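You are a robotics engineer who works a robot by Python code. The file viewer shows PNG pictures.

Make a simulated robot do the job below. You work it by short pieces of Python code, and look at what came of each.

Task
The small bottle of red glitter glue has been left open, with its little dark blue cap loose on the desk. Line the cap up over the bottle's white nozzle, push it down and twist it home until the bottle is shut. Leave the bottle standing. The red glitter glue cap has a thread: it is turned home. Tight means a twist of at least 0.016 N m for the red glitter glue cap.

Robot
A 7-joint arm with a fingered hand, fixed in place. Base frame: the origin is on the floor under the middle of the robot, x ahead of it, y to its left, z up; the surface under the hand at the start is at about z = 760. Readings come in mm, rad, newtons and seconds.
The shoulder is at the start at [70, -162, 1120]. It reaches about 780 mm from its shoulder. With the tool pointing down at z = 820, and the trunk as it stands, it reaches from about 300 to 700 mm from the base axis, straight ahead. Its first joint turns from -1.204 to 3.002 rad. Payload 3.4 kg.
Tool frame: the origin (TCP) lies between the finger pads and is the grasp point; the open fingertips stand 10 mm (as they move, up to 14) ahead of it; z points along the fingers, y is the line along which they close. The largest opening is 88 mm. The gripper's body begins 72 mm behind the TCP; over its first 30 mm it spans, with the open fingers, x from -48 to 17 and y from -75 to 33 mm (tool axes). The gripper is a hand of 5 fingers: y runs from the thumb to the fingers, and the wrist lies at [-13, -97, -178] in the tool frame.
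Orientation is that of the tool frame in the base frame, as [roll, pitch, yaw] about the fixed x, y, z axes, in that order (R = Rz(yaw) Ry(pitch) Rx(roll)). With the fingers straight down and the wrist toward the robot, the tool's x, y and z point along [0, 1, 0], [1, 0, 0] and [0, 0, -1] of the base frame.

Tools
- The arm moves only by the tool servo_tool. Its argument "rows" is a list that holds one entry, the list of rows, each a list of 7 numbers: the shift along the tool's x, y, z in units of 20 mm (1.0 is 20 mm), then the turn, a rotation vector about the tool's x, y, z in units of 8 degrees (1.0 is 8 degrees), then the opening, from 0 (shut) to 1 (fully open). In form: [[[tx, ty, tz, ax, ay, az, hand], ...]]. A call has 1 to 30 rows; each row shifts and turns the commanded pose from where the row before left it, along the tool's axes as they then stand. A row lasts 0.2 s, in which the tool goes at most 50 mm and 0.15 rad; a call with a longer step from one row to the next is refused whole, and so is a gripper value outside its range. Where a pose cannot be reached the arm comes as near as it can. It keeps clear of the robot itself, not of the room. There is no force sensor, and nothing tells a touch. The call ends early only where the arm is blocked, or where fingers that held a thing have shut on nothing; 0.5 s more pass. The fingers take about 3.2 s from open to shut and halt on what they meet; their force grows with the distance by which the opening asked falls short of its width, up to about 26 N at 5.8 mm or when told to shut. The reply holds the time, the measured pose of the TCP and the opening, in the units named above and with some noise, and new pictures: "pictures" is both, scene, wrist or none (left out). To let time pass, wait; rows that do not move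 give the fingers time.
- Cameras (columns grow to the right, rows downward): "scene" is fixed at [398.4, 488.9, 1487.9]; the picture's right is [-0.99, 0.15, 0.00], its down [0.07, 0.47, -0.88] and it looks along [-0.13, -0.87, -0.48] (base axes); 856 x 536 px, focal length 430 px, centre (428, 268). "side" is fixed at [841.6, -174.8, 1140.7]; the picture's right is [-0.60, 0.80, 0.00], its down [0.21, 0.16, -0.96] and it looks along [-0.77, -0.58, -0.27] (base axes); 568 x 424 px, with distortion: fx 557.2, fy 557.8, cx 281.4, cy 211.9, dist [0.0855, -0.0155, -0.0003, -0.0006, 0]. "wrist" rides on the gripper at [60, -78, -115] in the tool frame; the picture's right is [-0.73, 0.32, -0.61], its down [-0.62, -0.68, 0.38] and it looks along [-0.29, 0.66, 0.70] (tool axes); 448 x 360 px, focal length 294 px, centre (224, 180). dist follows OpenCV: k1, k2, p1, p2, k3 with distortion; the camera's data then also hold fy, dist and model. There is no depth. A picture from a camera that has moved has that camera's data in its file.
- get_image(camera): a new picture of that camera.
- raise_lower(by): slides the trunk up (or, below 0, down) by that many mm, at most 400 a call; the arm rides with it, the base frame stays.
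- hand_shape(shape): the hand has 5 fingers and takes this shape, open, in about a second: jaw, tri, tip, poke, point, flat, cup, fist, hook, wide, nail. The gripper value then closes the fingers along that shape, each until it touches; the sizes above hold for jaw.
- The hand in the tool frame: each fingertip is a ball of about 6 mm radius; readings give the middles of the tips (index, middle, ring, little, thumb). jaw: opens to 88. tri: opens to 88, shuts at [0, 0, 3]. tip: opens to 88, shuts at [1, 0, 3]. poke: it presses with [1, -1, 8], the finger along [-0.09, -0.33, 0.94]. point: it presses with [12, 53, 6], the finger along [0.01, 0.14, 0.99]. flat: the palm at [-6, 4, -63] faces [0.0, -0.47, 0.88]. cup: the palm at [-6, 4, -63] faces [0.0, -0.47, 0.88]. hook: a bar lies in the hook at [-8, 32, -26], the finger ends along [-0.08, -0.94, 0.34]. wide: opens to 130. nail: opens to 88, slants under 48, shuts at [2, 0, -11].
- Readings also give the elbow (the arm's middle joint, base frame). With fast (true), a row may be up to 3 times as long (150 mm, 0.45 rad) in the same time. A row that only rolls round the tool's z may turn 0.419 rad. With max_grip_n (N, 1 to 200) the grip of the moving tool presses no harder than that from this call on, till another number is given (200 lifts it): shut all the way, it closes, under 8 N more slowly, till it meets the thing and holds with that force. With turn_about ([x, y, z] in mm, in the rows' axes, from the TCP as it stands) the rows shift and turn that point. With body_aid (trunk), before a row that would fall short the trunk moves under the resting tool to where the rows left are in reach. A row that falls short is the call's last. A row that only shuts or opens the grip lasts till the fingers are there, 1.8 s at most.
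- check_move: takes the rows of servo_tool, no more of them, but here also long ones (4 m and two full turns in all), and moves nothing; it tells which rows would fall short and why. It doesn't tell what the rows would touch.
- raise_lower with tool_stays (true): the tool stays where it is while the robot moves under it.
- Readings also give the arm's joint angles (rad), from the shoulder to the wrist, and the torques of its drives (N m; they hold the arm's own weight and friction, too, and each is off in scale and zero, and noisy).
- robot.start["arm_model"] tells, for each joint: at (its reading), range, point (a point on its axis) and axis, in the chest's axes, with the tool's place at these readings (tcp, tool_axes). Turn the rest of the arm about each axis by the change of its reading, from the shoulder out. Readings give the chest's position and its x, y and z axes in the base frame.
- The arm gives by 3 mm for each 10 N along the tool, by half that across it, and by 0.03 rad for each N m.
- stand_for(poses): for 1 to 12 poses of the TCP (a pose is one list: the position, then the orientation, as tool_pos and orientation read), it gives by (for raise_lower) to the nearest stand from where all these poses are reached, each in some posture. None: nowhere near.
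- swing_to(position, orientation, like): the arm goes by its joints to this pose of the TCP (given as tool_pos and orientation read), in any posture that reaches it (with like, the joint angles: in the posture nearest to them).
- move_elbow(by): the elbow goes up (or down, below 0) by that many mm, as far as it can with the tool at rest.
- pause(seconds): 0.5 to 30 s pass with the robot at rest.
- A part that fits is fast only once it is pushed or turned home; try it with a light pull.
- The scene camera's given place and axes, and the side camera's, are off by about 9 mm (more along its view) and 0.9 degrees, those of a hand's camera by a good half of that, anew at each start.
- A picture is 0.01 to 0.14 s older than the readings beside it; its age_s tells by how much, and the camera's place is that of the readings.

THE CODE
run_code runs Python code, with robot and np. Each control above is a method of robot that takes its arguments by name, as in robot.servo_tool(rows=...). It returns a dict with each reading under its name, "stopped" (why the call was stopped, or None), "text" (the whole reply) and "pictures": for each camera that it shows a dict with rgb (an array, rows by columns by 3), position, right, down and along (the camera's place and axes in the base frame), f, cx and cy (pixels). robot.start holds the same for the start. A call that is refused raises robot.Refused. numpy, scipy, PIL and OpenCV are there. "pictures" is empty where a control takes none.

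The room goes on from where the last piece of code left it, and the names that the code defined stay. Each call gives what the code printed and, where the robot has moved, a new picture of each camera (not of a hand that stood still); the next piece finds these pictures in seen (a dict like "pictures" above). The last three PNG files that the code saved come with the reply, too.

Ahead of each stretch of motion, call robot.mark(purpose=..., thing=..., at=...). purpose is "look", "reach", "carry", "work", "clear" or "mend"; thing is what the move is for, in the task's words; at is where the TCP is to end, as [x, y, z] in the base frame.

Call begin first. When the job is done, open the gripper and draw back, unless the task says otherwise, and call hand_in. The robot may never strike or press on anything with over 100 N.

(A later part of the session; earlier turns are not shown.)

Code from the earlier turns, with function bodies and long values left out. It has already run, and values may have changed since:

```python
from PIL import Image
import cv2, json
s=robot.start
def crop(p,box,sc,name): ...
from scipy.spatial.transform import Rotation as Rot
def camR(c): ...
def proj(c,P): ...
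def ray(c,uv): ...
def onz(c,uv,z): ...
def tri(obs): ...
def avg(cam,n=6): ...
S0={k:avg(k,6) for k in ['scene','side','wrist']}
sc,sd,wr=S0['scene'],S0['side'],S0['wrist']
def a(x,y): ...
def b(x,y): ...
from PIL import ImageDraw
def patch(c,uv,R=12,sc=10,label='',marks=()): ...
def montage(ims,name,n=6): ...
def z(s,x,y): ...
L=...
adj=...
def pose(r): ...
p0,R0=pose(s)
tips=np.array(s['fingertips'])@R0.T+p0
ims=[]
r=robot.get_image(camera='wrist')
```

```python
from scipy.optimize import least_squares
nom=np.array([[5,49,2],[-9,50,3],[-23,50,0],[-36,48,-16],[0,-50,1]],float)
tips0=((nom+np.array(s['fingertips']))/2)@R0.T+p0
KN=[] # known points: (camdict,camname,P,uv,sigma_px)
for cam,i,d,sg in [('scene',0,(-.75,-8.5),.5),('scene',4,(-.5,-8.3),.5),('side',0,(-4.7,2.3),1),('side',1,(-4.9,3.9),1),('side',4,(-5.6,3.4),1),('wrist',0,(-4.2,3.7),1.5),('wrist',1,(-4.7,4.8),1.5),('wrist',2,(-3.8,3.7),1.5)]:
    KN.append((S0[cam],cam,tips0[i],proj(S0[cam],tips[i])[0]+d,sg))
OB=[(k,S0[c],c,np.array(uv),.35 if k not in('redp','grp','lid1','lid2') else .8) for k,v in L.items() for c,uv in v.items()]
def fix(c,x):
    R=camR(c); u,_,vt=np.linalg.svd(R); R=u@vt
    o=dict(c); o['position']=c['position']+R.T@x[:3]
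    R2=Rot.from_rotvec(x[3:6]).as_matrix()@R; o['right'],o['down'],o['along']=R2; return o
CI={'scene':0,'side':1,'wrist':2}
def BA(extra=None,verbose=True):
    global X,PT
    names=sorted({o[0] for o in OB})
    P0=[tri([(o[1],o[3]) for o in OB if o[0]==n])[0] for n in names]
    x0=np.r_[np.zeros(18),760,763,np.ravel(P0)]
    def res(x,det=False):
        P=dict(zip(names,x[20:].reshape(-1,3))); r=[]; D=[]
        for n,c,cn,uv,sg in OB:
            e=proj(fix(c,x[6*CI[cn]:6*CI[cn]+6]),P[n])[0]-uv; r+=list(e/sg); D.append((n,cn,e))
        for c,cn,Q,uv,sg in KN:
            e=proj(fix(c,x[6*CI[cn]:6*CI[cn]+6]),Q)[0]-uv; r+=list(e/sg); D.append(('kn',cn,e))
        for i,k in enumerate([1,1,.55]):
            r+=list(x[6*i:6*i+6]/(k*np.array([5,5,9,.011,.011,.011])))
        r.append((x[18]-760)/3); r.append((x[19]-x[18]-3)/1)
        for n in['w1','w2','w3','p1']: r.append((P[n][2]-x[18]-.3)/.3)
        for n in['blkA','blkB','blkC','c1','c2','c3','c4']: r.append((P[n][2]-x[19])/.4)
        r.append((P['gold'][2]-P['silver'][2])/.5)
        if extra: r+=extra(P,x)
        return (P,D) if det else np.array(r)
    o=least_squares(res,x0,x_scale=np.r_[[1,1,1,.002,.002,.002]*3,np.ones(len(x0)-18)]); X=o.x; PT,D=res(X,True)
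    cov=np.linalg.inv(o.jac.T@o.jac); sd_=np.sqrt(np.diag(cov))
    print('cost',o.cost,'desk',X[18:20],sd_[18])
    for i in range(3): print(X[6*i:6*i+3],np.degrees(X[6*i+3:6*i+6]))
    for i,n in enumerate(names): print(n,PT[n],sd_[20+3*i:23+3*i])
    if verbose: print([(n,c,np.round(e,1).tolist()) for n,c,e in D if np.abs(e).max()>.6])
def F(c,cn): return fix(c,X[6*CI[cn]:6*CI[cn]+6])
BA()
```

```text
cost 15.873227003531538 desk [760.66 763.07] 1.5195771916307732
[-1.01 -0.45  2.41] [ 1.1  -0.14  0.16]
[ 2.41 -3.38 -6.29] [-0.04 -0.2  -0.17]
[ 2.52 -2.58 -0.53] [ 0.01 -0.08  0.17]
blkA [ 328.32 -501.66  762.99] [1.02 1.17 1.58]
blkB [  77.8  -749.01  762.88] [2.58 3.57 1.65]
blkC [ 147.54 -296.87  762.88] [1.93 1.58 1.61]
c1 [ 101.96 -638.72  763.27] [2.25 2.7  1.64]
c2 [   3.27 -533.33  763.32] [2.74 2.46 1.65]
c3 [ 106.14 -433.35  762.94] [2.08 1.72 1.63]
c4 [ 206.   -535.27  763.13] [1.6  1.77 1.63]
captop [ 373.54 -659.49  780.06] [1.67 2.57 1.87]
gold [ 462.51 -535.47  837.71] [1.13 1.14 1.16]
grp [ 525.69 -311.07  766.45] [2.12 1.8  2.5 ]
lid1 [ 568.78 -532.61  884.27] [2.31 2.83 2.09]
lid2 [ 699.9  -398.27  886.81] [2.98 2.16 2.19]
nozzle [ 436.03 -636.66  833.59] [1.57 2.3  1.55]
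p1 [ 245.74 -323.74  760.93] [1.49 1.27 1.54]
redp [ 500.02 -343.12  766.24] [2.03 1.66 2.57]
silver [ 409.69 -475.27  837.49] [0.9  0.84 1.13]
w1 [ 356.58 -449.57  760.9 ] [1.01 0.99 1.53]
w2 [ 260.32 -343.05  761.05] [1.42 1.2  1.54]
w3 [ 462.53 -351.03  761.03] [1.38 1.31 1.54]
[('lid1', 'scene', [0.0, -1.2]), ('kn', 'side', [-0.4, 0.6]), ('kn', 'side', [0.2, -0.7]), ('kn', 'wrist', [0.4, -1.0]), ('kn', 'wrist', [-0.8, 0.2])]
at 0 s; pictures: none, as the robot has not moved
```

```python
fs,fd=F(sc,'scene'),F(sd,'side')
for n,p,q in [('lamp',z(2,980,247),z(3,700,68)),('sharp hole',z(2,619,541),z(3,196,1070)),('crank',z(2,657,520),z(3,243,950)),('sharp c1',z(2,650,540),z(3,320,1017)),('sharp c2',z(2,615,558),z(3,283,1128)),('glass',z(2,921,478),z(3,591,735)),('pink',z(2,996,470),z(3,809,643)),('ink',z(2,1010,533),z(3,995,745))]:
    print(n,tri([(fs,p),(fd,q)]))
print('wall',onz(fd,z(3,385,573),760),onz(fd,z(3,170,1015),760),onz(fs,z(2,215,793),760))
AM=s['arm_model']; at=np.array(AM['at']); pts=np.array(AM['point']); axs=np.array(AM['axis']); axs/=np.linalg.norm(axs,axis=1)[:,None]; rng=np.array(AM['range'])
chest=np.array(s['chest position']); CA=np.array(s['chest axes']).T
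def fk(q,dz=0,full=False):
    R=np.eye(3); t=np.zeros(3); J=[]
    for i in range(7):
        J.append(CA@(R@pts[i]+t)+chest+[0,0,dz])
        Ri=Rot.from_rotvec(axs[i]*(q[i]-at[i])).as_matrix(); t=t+R@(pts[i]-Ri@pts[i]); R=R@Ri
    p=CA@(R@np.array(AM['tcp'])+t)+chest+[0,0,dz]; M=CA@R@np.array(AM['tool_axes']).T
    return (p,M,np.array(J)) if full else (p,M)
def Rdown(psi): # psi: heading (deg) of tool y in base frame
    return Rot.from_euler('xyz',[np.pi,0,np.radians(psi)+np.pi/2]).as_matrix()
def ik(p,R,q0,dz=0):
    def f(q):
        P,M=fk(q,dz); return np.r_[P-p,200*Rot.from_matrix(M@R.T).as_rotvec(),.5*(q-q0)]
    o=least_squares(f,np.clip(q0,rng[:,0]+1e-3,rng[:,1]-1e-3),bounds=(rng[:,0],rng[:,1])); return o.x,np.linalg.norm(o.fun[:6])
for dz in (0,-60,-120):
    print('dz',dz)
    for psi in range(-150,61,15):
        q,e=ik(np.array([436,-637,832]),Rdown(psi),at,dz); print(psi,round(e,1),q,fk(q,dz,True)[2][3])
```

```text
lamp (array([ -16.41, -922.82, 1206.34]), [array([-0.1, -0.4]), array([0.3, 0.7])])
sharp hole (array([ 576.74, -627.33,  867.43]), [array([0., 0.]), array([-0. , -0.1])])
crank (array([ 524.96, -677.03,  872.84]), [array([-0. , -0.4]), array([0.4, 1.1])])
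sharp c1 (array([ 532.72, -624.08,  867.46]), [array([0., 0.]), array([-0., -0.])])
sharp c2 (array([ 578.47, -580.85,  865.33]), [array([-0. ,  0.5]), array([-0.4, -1.3])])
glass (array([  50.26, -982.95,  763.01]), [array([-0., -0.]), array([0., 0.])])
pink (array([ -62.86, -875.36,  822.65]), [array([-0., -0.]), array([0., 0.])])
ink (array([ -39.22, -704.81,  787.96]), [array([0. , 0.1]), array([-0.1, -0.2])])
wall [ -193.6  -1510.82   760.  ] [ 451.34 -858.72  760.  ] [1003.65 -306.4   760.  ]
dz 0
-150 32.3 [ 1.44  0.81 -2.57  0.24  2.02 -1.41  2.04] [ 290.09 -373.68 1067.66]
-135 14.5 [ 1.34  0.83 -1.83  0.2   1.32 -1.41  1.83] [ 291.92 -370.08 1061.36]
-120 0.0 [ 1.26  0.94 -1.39  0.44  0.91 -1.41  1.69] [ 265.92 -394.81 1061.67]
-105 0.0 [ 1.03  1.1  -1.04  0.81  0.72 -1.41  1.58] [ 215.8  -426.24 1049.93]
-90 0.0 [ 0.64  1.05 -0.32  0.99  0.41 -1.41  1.24] [ 187.16 -425.58 1006.98]
-75 0.0 [ 0.48  0.88  0.21  1.08  0.18 -1.37  0.77] [ 183.52 -403.71  963.04]
-60 0.0 [-1.15  1.87  0.45  1.12  1.33 -0.6   1.2 ] [ 173.61 -453.55 1138.43]
-45 0.0 [-1.15  1.81  0.48  1.09  1.54 -0.47  0.73] [ 158.86 -458.7  1132.29]
-30 0.0 [-1.15  1.83  0.4   0.99  2.19 -0.38 -0.07] [ 161.68 -457.83 1132.46]
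-15 6.4 [-1.15  1.86  0.28  0.9   2.86 -0.46 -0.84] [ 169.15 -455.31 1134.57]
0 21.8 [-1.15  1.82  0.36  0.88  2.86 -0.58 -1.12] [ 158.68 -458.81 1130.74]
15 37.9 [-1.15  1.8   0.41  0.86  2.86 -0.71 -1.36] [ 155.5  -459.77 1129.83]
30 53.8 [-1.15  1.81  0.42  0.83  2.86 -0.84 -1.58] [ 157.54 -459.14 1130.89]
45 68.8 [-1.15  1.83  0.41  0.8   2.86 -0.97 -1.8 ] [ 163.55 -457.2  1133.4 ]
60 82.3 [-1.15  1.87  0.37  0.78  2.86 -1.08 -2.01] [ 172.74 -453.94 1137.06]
dz -60
-150 44.8 [-1.15  2.31 -0.    0.78  2.19 -1.28  2.19] [ 270.67 -390.88 1118.59]
-135 28.3 [-1.15  2.31  0.    0.81  2.11 -1.18  2.02] [ 270.91 -390.64 1118.7 ]
-120 11.6 [-1.15  2.3   0.    0.83  2.05 -1.08  1.84] [ 269.43 -392.1  1118.04]
-105 0.0 [-1.15  2.12  0.38  0.9   1.6  -1.12  1.73] [ 236.05 -419.78 1105.4 ]
-90 0.0 [-1.15  1.93  0.67  1.07  1.26 -1.12  1.57] [ 192.28 -445.19 1090.48]
-75 0.0 [-1.15  1.81  0.79  1.16  1.16 -1.03  1.34] [ 161.82 -457.42 1079.36]
-60 0.0 [-1.15  1.72  0.85  1.19  1.18 -0.9   1.04] [ 139.85 -463.8  1070.99]
-45 0.0 [-1.15  1.68  0.88  1.16  1.34 -0.78  0.65] [ 127.2  -466.59 1065.96]
-30 0.0 [-1.15  1.67  0.86  1.07  1.66 -0.7   0.14] [ 125.92 -466.85 1065.03]
-15 0.0 [-1.15  1.73  0.77  0.91  2.15 -0.71 -0.47] [ 139.56 -463.93 1069.  ]
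0 2.0 [-1.15  1.87  0.42  0.68  2.86 -0.84 -1.1 ] [ 174.57 -453.2  1078.52]
15 19.3 [-1.15  1.86  0.47  0.67  2.86 -0.95 -1.34] [ 171.21 -454.44 1077.63]
30 36.5 [-1.15  1.86  0.48  0.65  2.86 -1.07 -1.56] [ 172.77 -453.84 1078.5 ]
45 52.9 [-1.15  1.88  0.47  0.63  2.86 -1.18 -1.77] [ 178.1  -451.76 1080.67]
60 67.7 [-1.15  1.92  0.43  0.6   2.86 -1.28 -1.99] [ 186.41 -448.28 1083.84]
dz -120
-150 33.5 [-1.15  2.37 -0.11  0.6   2.34 -1.41  2.04] [ 282.5  -378.41 1064.05]
-135 15.8 [-1.15  2.35  0.    0.61  2.18 -1.36  1.86] [ 278.96 -382.33 1062.29]
-120 0.0 [-1.15  2.23  0.35  0.66  1.79 -1.35  1.72] [ 261.35 -399.28 1056.31]
-105 0.0 [-1.15  1.99  0.85  0.93  1.26 -1.41  1.63] [ 210.56 -435.01 1042.34]
-90 0.0 [-1.15  1.86  0.99  1.09  1.11 -1.35  1.44] [ 177.31 -451.15 1031.04]
-75 0.0 [-1.15  1.76  1.07  1.18  1.08 -1.24  1.2 ] [ 151.03 -460.44 1021.37]
-60 0.0 [-1.15  1.69  1.11  1.21  1.13 -1.11  0.91] [ 131.45 -465.51 1013.94]
-45 0.0 [-1.15  1.65  1.14  1.18  1.28 -1.    0.56] [ 119.94 -467.79 1009.51]
-30 0.0 [-1.15  1.64  1.14  1.09  1.52 -0.93  0.14] [ 118.41 -468.05 1008.85]
-15 0.0 [-1.15  1.68  1.1   0.93  1.85 -0.93 -0.34] [ 129.46 -465.96 1012.64]
0 0.0 [-1.15  1.8   0.93  0.67  2.29 -1.03 -0.86] [ 160.03 -457.81 1021.77]
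15 9.5 [-1.15  1.93  0.51  0.45  2.86 -1.18 -1.31] [ 192.01 -445.61 1027.49]
30 27.4 [-1.15  1.93  0.53  0.44  2.86 -1.28 -1.53] [ 192.27 -445.46 1027.88]
45 44.6 [-1.15  1.95  0.51  0.43  2.86 -1.38 -1.74] [ 196.05 -443.65 1029.37]
60 61.7 [-1.15  1.97  0.47  0.45  2.86 -1.41 -1.95] [ 200.59 -441.42 1030.79]
at 0 s; pictures: none, as the robot has not moved
```

```python
def rows_to(pa,Ra,way):
    # way: list of (p,R,hand); one row each
    rows=[]
    for p,R,h in way:
        d=Ra.T@(np.array(p,float)-pa); w=Rot.from_matrix(Ra.T@R).as_rotvec()
        rows.append([*(d/20),*(np.degrees(w)/8),float(h)]); pa,Ra=np.array(p,float),R
    return [[[float(v) for v in r] for r in rows]]
def eul(R): return Rot.from_matrix(R).as_euler('xyz').tolist()
way=[((373,-659,825),Rdown(-40),.35),((373,-659,776),Rdown(-40),.35),((373,-659,856),Rdown(-30),.35),((436,-637,856),Rdown(-15),.35),((436,-637,833),Rdown(-15),.35)]+[((436,-637,833),Rdown(a_),.35) for a_ in range(-30,-136,-15)]
print(robot.check_move(rows=rows_to(p0,R0,way))['text'])
for top in(-10,-5,0,5):
    way=[((373,-659,825),Rdown(-40),.35),((373,-659,776),Rdown(-40),.35),((373,-659,856),Rdown(-30),.35),((436,-637,856),Rdown(top),.35),((436,-637,833),Rdown(top),.35)]+[((436,-637,833),Rdown(a_),.35) for a_ in range(-30,-136,-15)]
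    print(top,robot.check_move(rows=rows_to(p0,R0,way))['text'])
for rr in [(-15,-110),(-5,-115),(0,-120)]:
    print(robot.stand_for(poses=[[373,-659,776]+eul(Rdown(-40))]+[[436,-637,831]+eul(Rdown(a_)) for a_ in rr]))
```

```text
would fall short: row 13 (row 13: joint 6 at its end (1 is at the shoulder); short by 1.0 mm and 0.192 rad; no clear posture reaches the last pose from here; it does with the tool turned by [0.0, -0.524, 0.0] rad about the base axes; with body_aid the robot looks for a place from which the rows are in reach)
fingertips at the last pose, as now bent (base frame): [[405.0, -673.0, 832.0], [394.0, -664.0, 831.0], [385.0, -654.0, 834.0], [377.0, -644.0, 849.0], [472.0, -600.0, 832.0]]
-10 would fall short: row 13 (row 13: joint 6 at its end (1 is at the shoulder); short by 1.0 mm and 0.192 rad; no clear posture reaches the last pose from here; it does with the tool turned by [0.0, -0.524, 0.0] rad about the base axes; with body_aid the robot looks for a place from which the rows are in reach)
fingertips at the last pose, as now bent (base frame): [[405.0, -673.0, 832.0], [394.0, -664.0, 831.0], [385.0, -654.0, 834.0], [377.0, -644.0, 849.0], [472.0, -600.0, 832.0]]
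-5 would fall short: row 13 (row 13: joint 6 at its end (1 is at the shoulder); short by 1.0 mm and 0.192 rad; no clear posture reaches the last pose from here; it does with the tool turned by [0.0, -0.524, 0.0] rad about the base axes; with body_aid the robot looks for a place from which the rows are in reach)
fingertips at the last pose, as now bent (base frame): [[405.0, -673.0, 832.0], [394.0, -664.0, 831.0], [385.0, -654.0, 834.0], [377.0, -644.0, 849.0], [472.0, -600.0, 832.0]]
0 would fall short: row 13 (row 13: joint 6 at its end (1 is at the shoulder); short by 1.0 mm and 0.192 rad; no clear posture reaches the last pose from here; it does with the tool turned by [0.0, -0.524, 0.0] rad about the base axes; with body_aid the robot looks for a place from which the rows are in reach)
fingertips at the last pose, as now bent (base frame): [[405.0, -673.0, 832.0], [394.0, -664.0, 831.0], [385.0, -654.0, 834.0], [377.0, -644.0, 849.0], [472.0, -600.0, 832.0]]
5 would fall short: row 13 (row 13: joint 6 at its end (1 is at the shoulder); short by 1.0 mm and 0.192 rad; no clear posture reaches the last pose from here; it does with the tool turned by [0.0, -0.524, 0.0] rad about the base axes; with body_aid the robot looks for a place from which the rows are in reach)
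fingertips at the last pose, as now bent (base frame): [[405.0, -673.0, 832.0], [394.0, -664.0, 831.0], [385.0, -654.0, 834.0], [377.0, -644.0, 849.0], [472.0, -600.0, 832.0]]
{'stopped': None, 'text': 'by: -100.0', 'by': -100.0, 'pictures': {}}
{'stopped': None, 'text': 'by: None', 'by': None, 'pictures': {}}
{'stopped': None, 'text': 'by: None', 'by': None, 'pictures': {}}
at 0 s; pictures: scene, wrist, side
```

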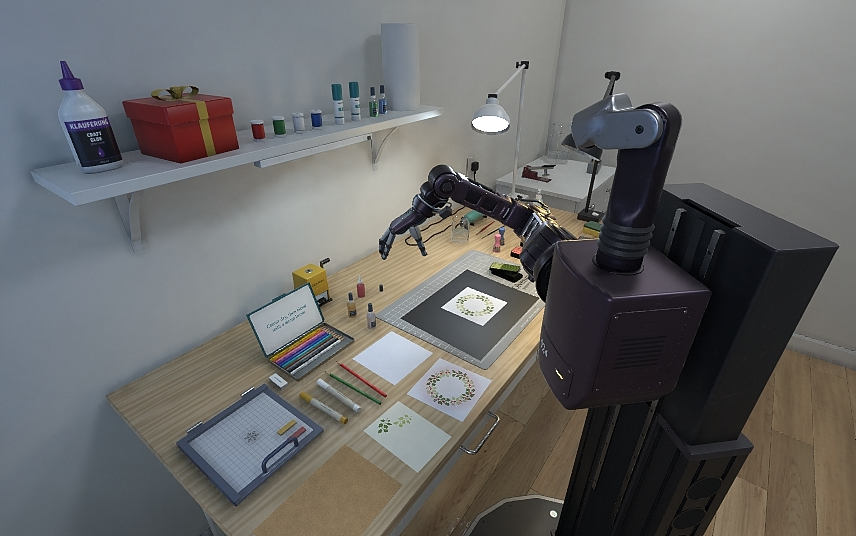

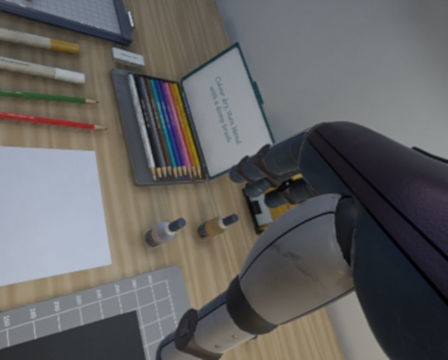

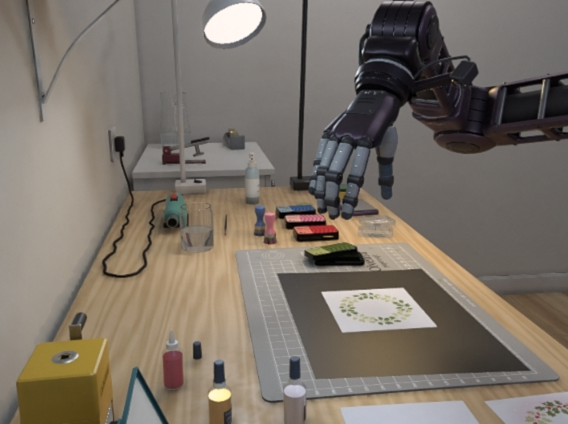

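```python
LOG=[]
def show(r):
    p,R=pose(r); psi=np.degrees(np.arctan2(R[1,1],R[0,1]))
    print('t',r['time'],'stop',r['stopped'],'p',p,'psi %.1f'%psi,'z axis(deg)',np.degrees(R[:2,2]),'w',r['gripper_width'])
    print('  tips',r['fingertips']); print('  q',r['joint angles'],'tau',r['joint torques'],'chest',r['chest position'])
    LOG.append({k:v for k,v in r.items() if k!='pictures'})
def ease(n):
    t=np.arange(1,n+1)/n; return t*t*(3-2*t)
robot.mark(purpose='reach',thing='little dark blue cap',at=[375,-658,776])
r=robot.raise_lower(by=-90); show(r)
cp,cR=pose(r); cR=Rdown(0.1)
def run(way,**kw):
    global cp,cR,r
    r=robot.servo_tool(rows=rows_to(cp,cR,way),**kw); cp,cR=np.array(way[-1][0],float),way[-1][1]; show(r); print('  cmd',cp); return r
tgt=np.array([374.8,-658,812.]); A=cp.copy(); C=np.array([372,-650,880.])
n=11
way=[((1-u)**2*A+2*u*(1-u)*C+u*u*tgt,Rdown(-42*u),1-.65*(i+1)/n) for i,u in enumerate(ease(n))]
print(np.round(np.linalg.norm(np.array(rows_to(cp,cR,way))[0,:,:3],axis=1)*20,1))
print(robot.check_move(rows=rows_to(cp,cR,way))['text'])
run(way)
```

```text
t 1.7 stop None p [ 318.1 -446.6  904.1] psi 0.1 z axis(deg) [0.03 0.06] w 87.7
  tips [[5.1, 49.1, 3.2], [-9.3, 50.1, 3.7], [-23.2, 49.9, 0.1], [-36.0, 48.7, -16.0], [1.1, -49.7, 1.6]]
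  q [-0.934, 1.134, 1.398, 2.101, 1.48, -1.414, 0.098] tau [0.79, 6.8, 4.42, 0.47, -0.15, 0.52, -0.07] chest [0.3, -1.9, 1028.2]
[ 9.8 25.7 35.4 39.  37.4 32.3 25.6 19.1 13.7  8.7  3.2]
every row is in reach
fingertips at the last pose, as now bent (base frame): [[414.0, -685.0, 811.0], [406.0, -696.0, 810.0], [396.0, -707.0, 813.0], [386.0, -715.0, 829.0], [338.0, -623.0, 812.0]]
t 5.1 stop None p [ 374.9 -655.7  812.7] psi -42.2 z axis(deg) [-0.01 -0.15] w 31.9
  tips [[4.9, 21.6, 1.6], [-8.5, 21.2, 3.1], [-23.1, 22.0, -0.5], [-36.8, 24.7, -9.6], [0.5, -21.8, 2.5]]
  q [-0.829, 1.422, 0.845, 1.285, 1.218, -0.949, 0.422] tau [4.38, 9.87, 5.38, 0.73, -0.24, 0.35, -0.02] chest [1.4, -3.0, 1030.9]
  cmd [ 374.8 -658.   812. ]
at 5 s; pictures: scene, wrist, side
```

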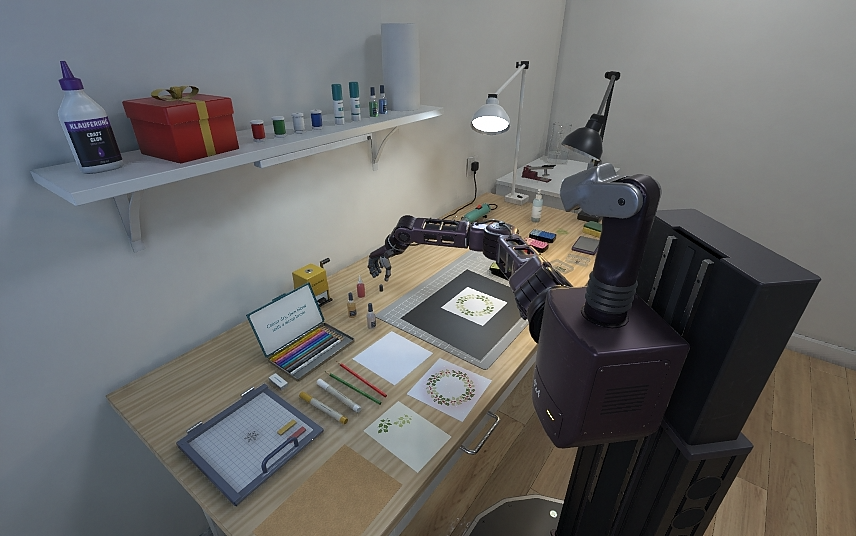

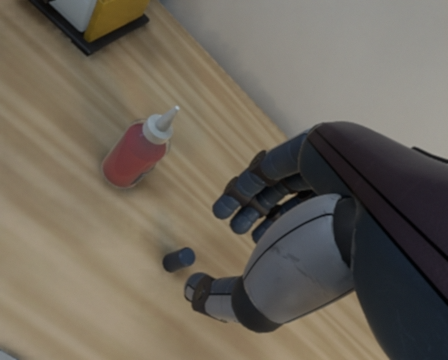

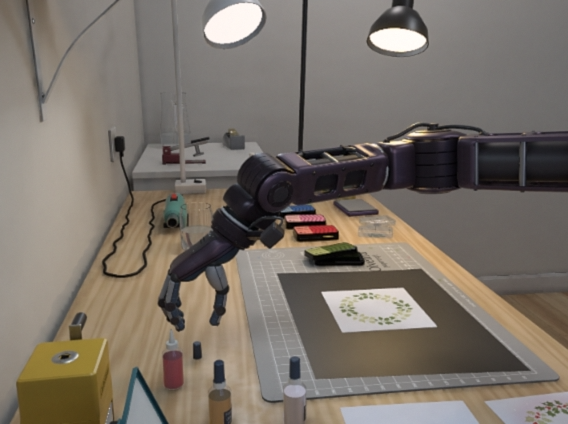

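```python
r1=r; S1={k:avg(k,6) for k in ['scene','side','wrist']}
p1,R1=pose(r1); tips1=np.array(r1['fingertips'])@R1.T+p1
w=S1['wrist']; print(w['position'],seen['wrist']['position'], R1.T@(w['position']-p1), R0.T@(S0['wrist']['position']-p0))
print(camR(w)@R1*100, camR(S0['wrist'])@R0*100)
def view(c,cn,center,R,sc,name,pts_=(),rad=()):
    f=F(c,cn); uv=proj(f,pts_); rr=np.array(rad)*c['f']/((np.array(pts_)-f['position'])@f['along'])
    im=patch(c,center,R=R,sc=sc,marks=[(*q,r_) for q,r_ in zip(uv,rr)],label=f'{cn} c={center} R={R} sc={sc}'); im.save(name); print(cn,np.round(uv,1).tolist())
pp=[tips1[0],tips1[1],tips1[4],PT['captop'],PT['nozzle']]; rd=[6,6,6,5,1]
view(S1['wrist'],'wrist',(205,250),60,10,'a.png',pp,rd)
view(S1['wrist'],'wrist',(145,145),55,10,'b.png',pp,rd)
view(S1['side'],'side',(192,340),55,10,'c.png',pp,rd)
```

```text
[ 357.6 -558.1  927.9] [ 357.6 -558.1  927.9] [  60.51  -78.15 -115.45] [  61.99  -78.03 -114.09]
[[-72.63  32.5  -60.56]
 [-62.34 -68.26  38.14]
 [-28.94  65.46  69.84]] [[-72.73  32.06 -60.69]
 [-62.16 -68.26  38.42]
 [-29.1   65.67  69.57]]
wrist [[222.4, 204.8], [237.6, 220.2], [197.4, 279.7], [190.1, 255.2], [182.3, 109.5]]
wrist [[222.4, 204.8], [237.6, 220.2], [197.4, 279.7], [190.1, 255.2], [182.3, 109.5]]
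side [[180.1, 325.9], [180.3, 322.3], [213.8, 321.8], [196.5, 342.9], [170.9, 328.9]]
at 5 s; pictures: a.png, b.png, c.png
```

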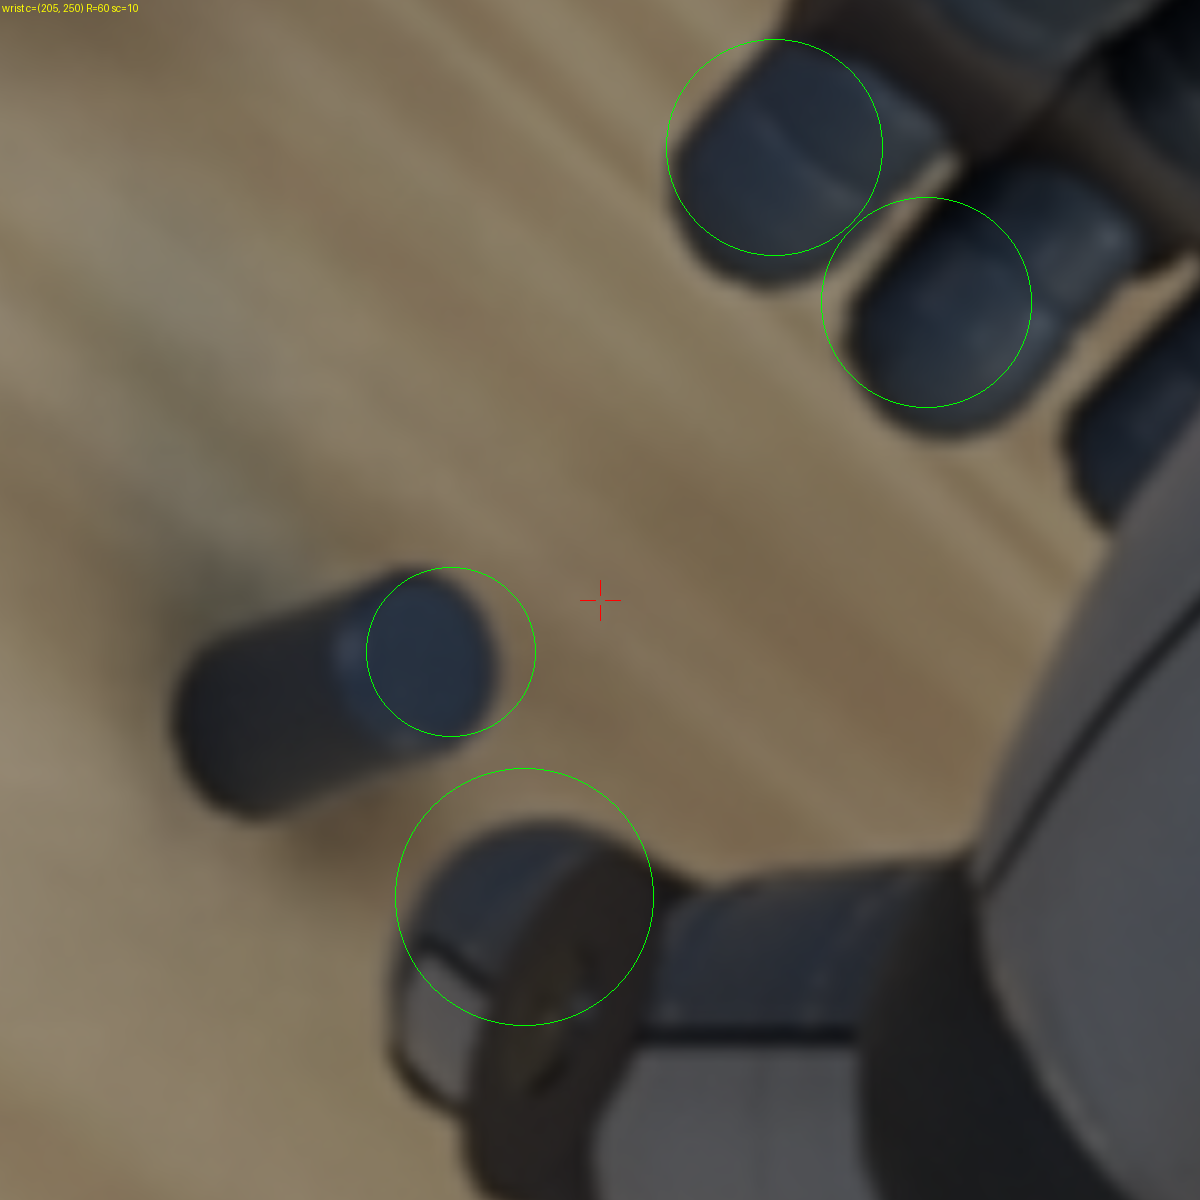

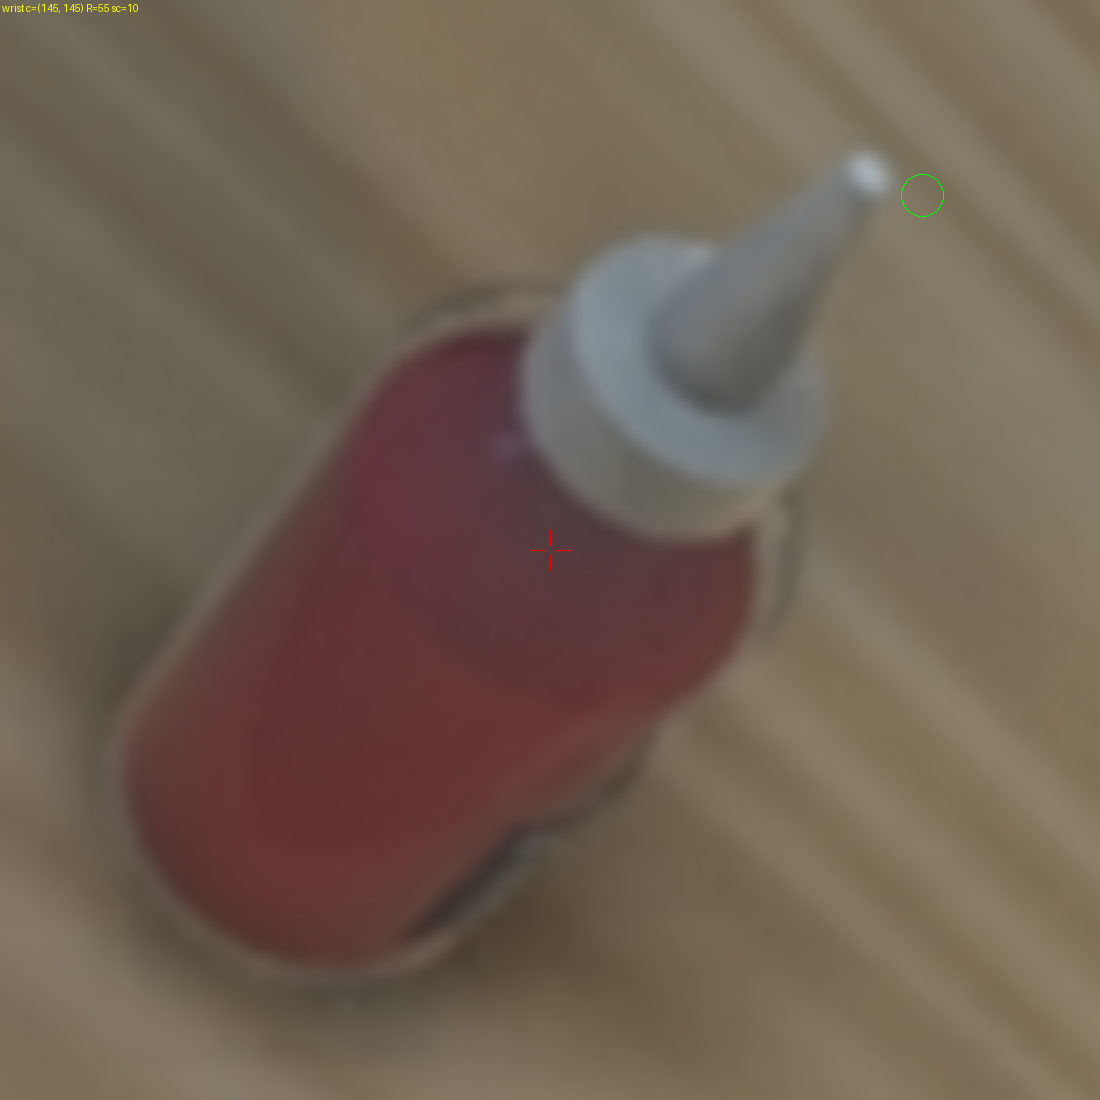

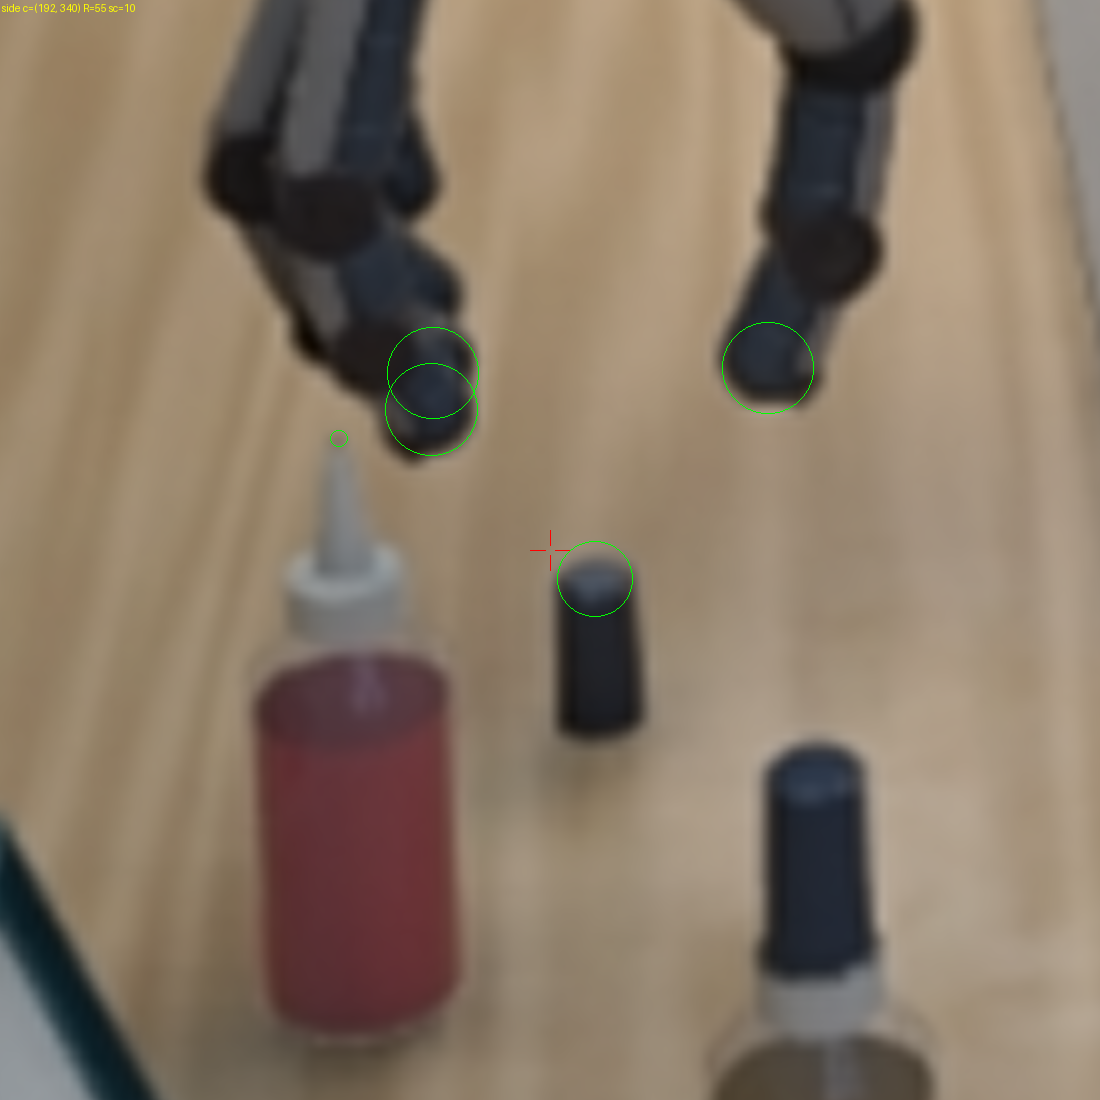

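```python
MP=np.array([60.,-78,-115]); MR=(camR(S1['wrist'])@R1+camR(S0['wrist'])@R0)/2; u_,_,v_=np.linalg.svd(MR); MR=u_@v_
def toolfromcam(c):
    R=camR(c).T@MR; u_,_,v_=np.linalg.svd(R); R=u_@v_; return c['position']-R@MP,R
ST=[dict(r=s,S=S0),dict(r=r1,S=S1)]
OB2=[(n,0,cn,uv,sg) for n,c,cn,uv,sg in OB]
OB2+=[('captop',1,'wrist',(186.3,256.0),.5),('nozzle',1,'wrist',(176.8,107.3),.4),('collar',1,'wrist',(160,126),.5),('collar',1,'side',(171.4,342.2),.35),('capbot',1,'wrist',(170.2,262.7),.7),('capbot',1,'side',(197.0,356.8),.4)]
FT=[(0,i,k[1],k[3],k[4]) for i,k in zip([0,4,0,1,4,0,1,2],KN)]
FT+=[(1,0,'wrist',(222.5,208.7),.7),(1,1,'wrist',(239.7,223.7),.7),(1,4,'wrist',(199.3,284.5),1),(1,0,'side',(180,325.5),.4),(1,4,'side',(213.6,320.8),.4)]
def wcam(p,R,x):
    c=dict(f=294.3,cx=224.,cy=180.,position=p+R@MP); c['right'],c['down'],c['along']=MR@R.T; return fix(c,x)
def BA2(pr=('captop','capbot','nozzle','collar','gold')):
    global X,PT,TP,TIP
    names=sorted({o[0] for o in OB2}); ft=sorted({f[:2] for f in FT}); ns=len(ST)
    P0=[PT.get(n,tri([(ST[o[1]]['S'][o[2]],o[3]) for o in OB2 if o[0]==n])[0]) for n in names]
    x0=np.r_[X[:20],np.zeros(6*ns+3*len(ft)),np.ravel(P0)]; o1=20+6*ns; o2=o1+3*len(ft)
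    rd_=[pose(t['r']) for t in ST]; cm_=[toolfromcam(t['S']['wrist']) for t in ST]
    def res(x,det=False):
        P=dict(zip(names,x[o2:].reshape(-1,3))); r=[]; D=[]; T=[]; cams=[]
        fs=fix(S0['scene'],x[:6]); fd=fix(S0['side'],x[6:12])
        for k in range(ns):
            d=x[20+6*k:26+6*k]; p=rd_[k][0]+d[:3]; R=Rot.from_rotvec(d[3:]).as_matrix()@rd_[k][1]; T.append((p,R))
            r+=list(d[:3]/.7)+list(d[3:]/.003)+list((p-cm_[k][0])/.7)+list(Rot.from_matrix(R@cm_[k][1].T).as_rotvec()/.003)
            cams.append(dict(scene=fs,side=fd,wrist=wcam(p,R,x[12:18])))
        for n,k,cn,uv,sg in OB2:
            e=proj(cams[k][cn],P[n])[0]-uv; r+=list(e/sg); D.append((n,k,cn,e))
        tp={f:np.array(ST[f[0]]['r']['fingertips'][f[1]])+x[o1+3*j:o1+3*j+3] for j,f in enumerate(ft)}; r+=list(x[o1:o2]/.6)
        for k,i,cn,uv,sg in FT:
            e=proj(cams[k][cn],T[k][0]+T[k][1]@tp[k,i])[0]-uv; r+=list(e/sg); D.append(('tip%d'%i,k,cn,e))
        for i,k in enumerate([1,1,.55]): r+=list(x[6*i:6*i+6]/(k*np.array([5,5,9,.011,.011,.011])))
        r.append((x[18]-760)/2); r.append((x[19]-x[18]-3)/1)
        for n in['w1','w2','w3','p1']: r.append((P[n][2]-x[18]-.3)/.3)
        for n in['blkA','blkB','blkC','c1','c2','c3','c4']: r.append((P[n][2]-x[19])/.4)
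        r.append((P['gold'][2]-P['silver'][2])/.5); r.append((P['capbot'][2]-x[18])/.2)
        r+=list((P['captop']-P['capbot'])[:2]/.1)+list((P['nozzle']-P['collar'])[:2]/.1)
        return (P,D,T,tp,cams) if det else np.array(r)
    o=least_squares(res,x0,x_scale='jac'); X=o.x; PT,D,TP,TIP,cams=res(X,True)
    for k in range(ns):
        ST[k]['C']={cn:{**cams[k][cn],'rgb':ST[k]['S'][cn]['rgb'],'rgbf':ST[k]['S'][cn]['rgbf']} for cn in cams[k]}
    print('cost',o.cost,'desk',X[18:20])
    for i in range(3): print(X[6*i:6*i+3],np.degrees(X[6*i+3:6*i+6]))
    for n in pr: print(n,PT[n],'in tool',TP[-1][1].T@(PT[n]-TP[-1][0]))
    for k in range(ns): print('st',k,TP[k][0],rd_[k][0],cm_[k][0],np.degrees(TP[k][1][:2,2]))
    print({k:np.round(v,1).tolist() for k,v in TIP.items()})
    print([(n,k,c,np.round(e,1).tolist()) for n,k,c,e in D if np.abs(e).max()>.5])
BA2()
```

```text
cost 22.125050784762138 desk [760.57 763.03]
[ 0.74 -0.43  3.61] [ 1.17 -0.    0.13]
[ 2.6  -2.7  -5.96] [ 0.01 -0.25 -0.14]
[ 1.85 -4.06  1.19] [-0.03  0.09 -0.01]
captop [ 375.47 -656.13  780.51] in tool [-0.09  0.89 32.35]
capbot [ 375.47 -656.13  760.56] in tool [-0.06  0.88 52.29]
nozzle [ 437.7  -633.53  833.77] in tool [ 58.32  31.91 -21.  ]
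collar [ 437.71 -633.53  816.58] in tool [58.36 31.91 -3.81]
gold [ 463.22 -533.7   837.4 ] in tool [149.46 -16.13 -24.83]
st 0 [ 318.07 -446.24  993.95] [ 317.9 -447.2  994.4] [ 318.02 -445.31  993.65] [0.01 0.05]
st 1 [ 374.89 -655.4   812.86] [ 374.9 -655.7  812.7] [ 375.08 -655.05  812.99] [-0.04 -0.1 ]
{(0, 0): [5.2, 49.3, 2.8], (0, 1): [-9.3, 50.2, 3.9], (0, 2): [-23.2, 50.1, -0.1], (0, 4): [1.0, -49.6, 1.7], (1, 0): [5.0, 21.1, 2.2], (1, 1): [-8.8, 21.1, 3.1], (1, 4): [0.4, -22.0, 2.4]}
[('lid1', 0, 'scene', [0.0, -1.2]), ('tip1', 0, 'side', [0.0, -0.7]), ('tip4', 0, 'side', [0.3, -0.5]), ('tip0', 0, 'wrist', [-0.6, 0.9]), ('tip2', 0, 'wrist', [-0.7, 1.0])]
at 5 s; pictures: none, as the robot has not moved
```

```python
A=cp.copy(); d=cR@np.array([1.8,.3,38.0]); n=5
run([(A+d*u,cR,.35-.12*(i+1)/n) for i,u in enumerate(ease(n))])
def station(n=6):
    t=dict(r=r,S={k:avg(k,n) for k in ['scene','side','wrist']}); pa,Ra=pose(r); pb,Rb=toolfromcam(t['S']['wrist'])
    p=(pa+pb)/2; R=Rot.from_matrix([Ra,Rb]).mean().as_matrix(); t['T']=(p,R); t['Tc']=(pb,Rb)
    cams=dict(scene=fix(S0['scene'],X[:6]),side=fix(S0['side'],X[6:12]),wrist=wcam(p,R,X[12:18]))
    t['C']={cn:{**cams[cn],'rgb':t['S'][cn]['rgb'],'rgbf':t['S'][cn]['rgbf']} for cn in cams}
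    t['tips']=np.array(r['fingertips'])@R.T+p
    print('read',pa,'cam',pb,np.degrees(Rb[:2,2])); return t
def view2(t,cn,center,R,sc,name,pts_=(),rad=()):
    f=t['C'][cn]; mk=[]
    if len(pts_):
        uv=proj(f,pts_); rr=np.array(rad)*f['f']/((np.array(pts_)-f['position'])@f['along']); mk=[(*q,r_) for q,r_ in zip(uv,rr)]; print(cn,np.round(uv,1).tolist())
    im=patch(f,center,R=R,sc=sc,marks=mk,label=f'{cn} c={center} R={R} sc={sc}')
    if name: im.save(name)
    return im
t2=station(); pp=[*t2['tips'][[0,1,4]],PT['captop'],PT['capbot'],PT['nozzle'],PT['collar']]; rd=[6,6,6,5,5.7,1,7]
view2(t2,'wrist',(220,235),50,10,'a.png',pp,rd); view2(t2,'side',(192,350),45,10,'b.png',pp,rd); view2(t2,'wrist',(230,70),50,10,'c.png',pp,rd);
```

```text
t 6.4 stop None p [ 376.4 -654.4  774.5] psi -42.2 z axis(deg) [-0.1  -0.06] w 20.2
  tips [[4.7, 15.7, 4.3], [-9.0, 15.8, 3.3], [-22.9, 17.8, -0.2], [-35.3, 18.6, -9.2], [0.0, -14.7, 1.6]]
  q [-0.857, 1.456, 0.691, 1.253, 1.26, -0.791, 0.48] tau [3.82, 10.37, 4.91, -0.21, -0.12, 0.47, -0.04] chest [1.5, -3.0, 1030.9]
  cmd [ 376.23 -656.86  774.  ]
read [ 376.4 -654.4  774.5] cam [ 378.11 -654.06  774.06] [-0.16 -0.12]
wrist [[217.6, 217.4], [236.9, 231.3], [206.5, 270.9], [230.3, 244.5], [207.2, 253.0], [232.0, 56.0], [206.1, 83.9]]
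side [[184.9, 354.4], [184.4, 348.4], [208.1, 348.2], [196.5, 343.0], [197.1, 356.7], [170.9, 329.0], [171.5, 342.2]]
wrist [[217.6, 217.4], [236.9, 231.3], [206.5, 270.9], [230.3, 244.5], [207.2, 253.0], [232.0, 56.0], [206.1, 83.9]]
at 6 s; pictures: scene, wrist, side, a.png, b.png, c.png
```

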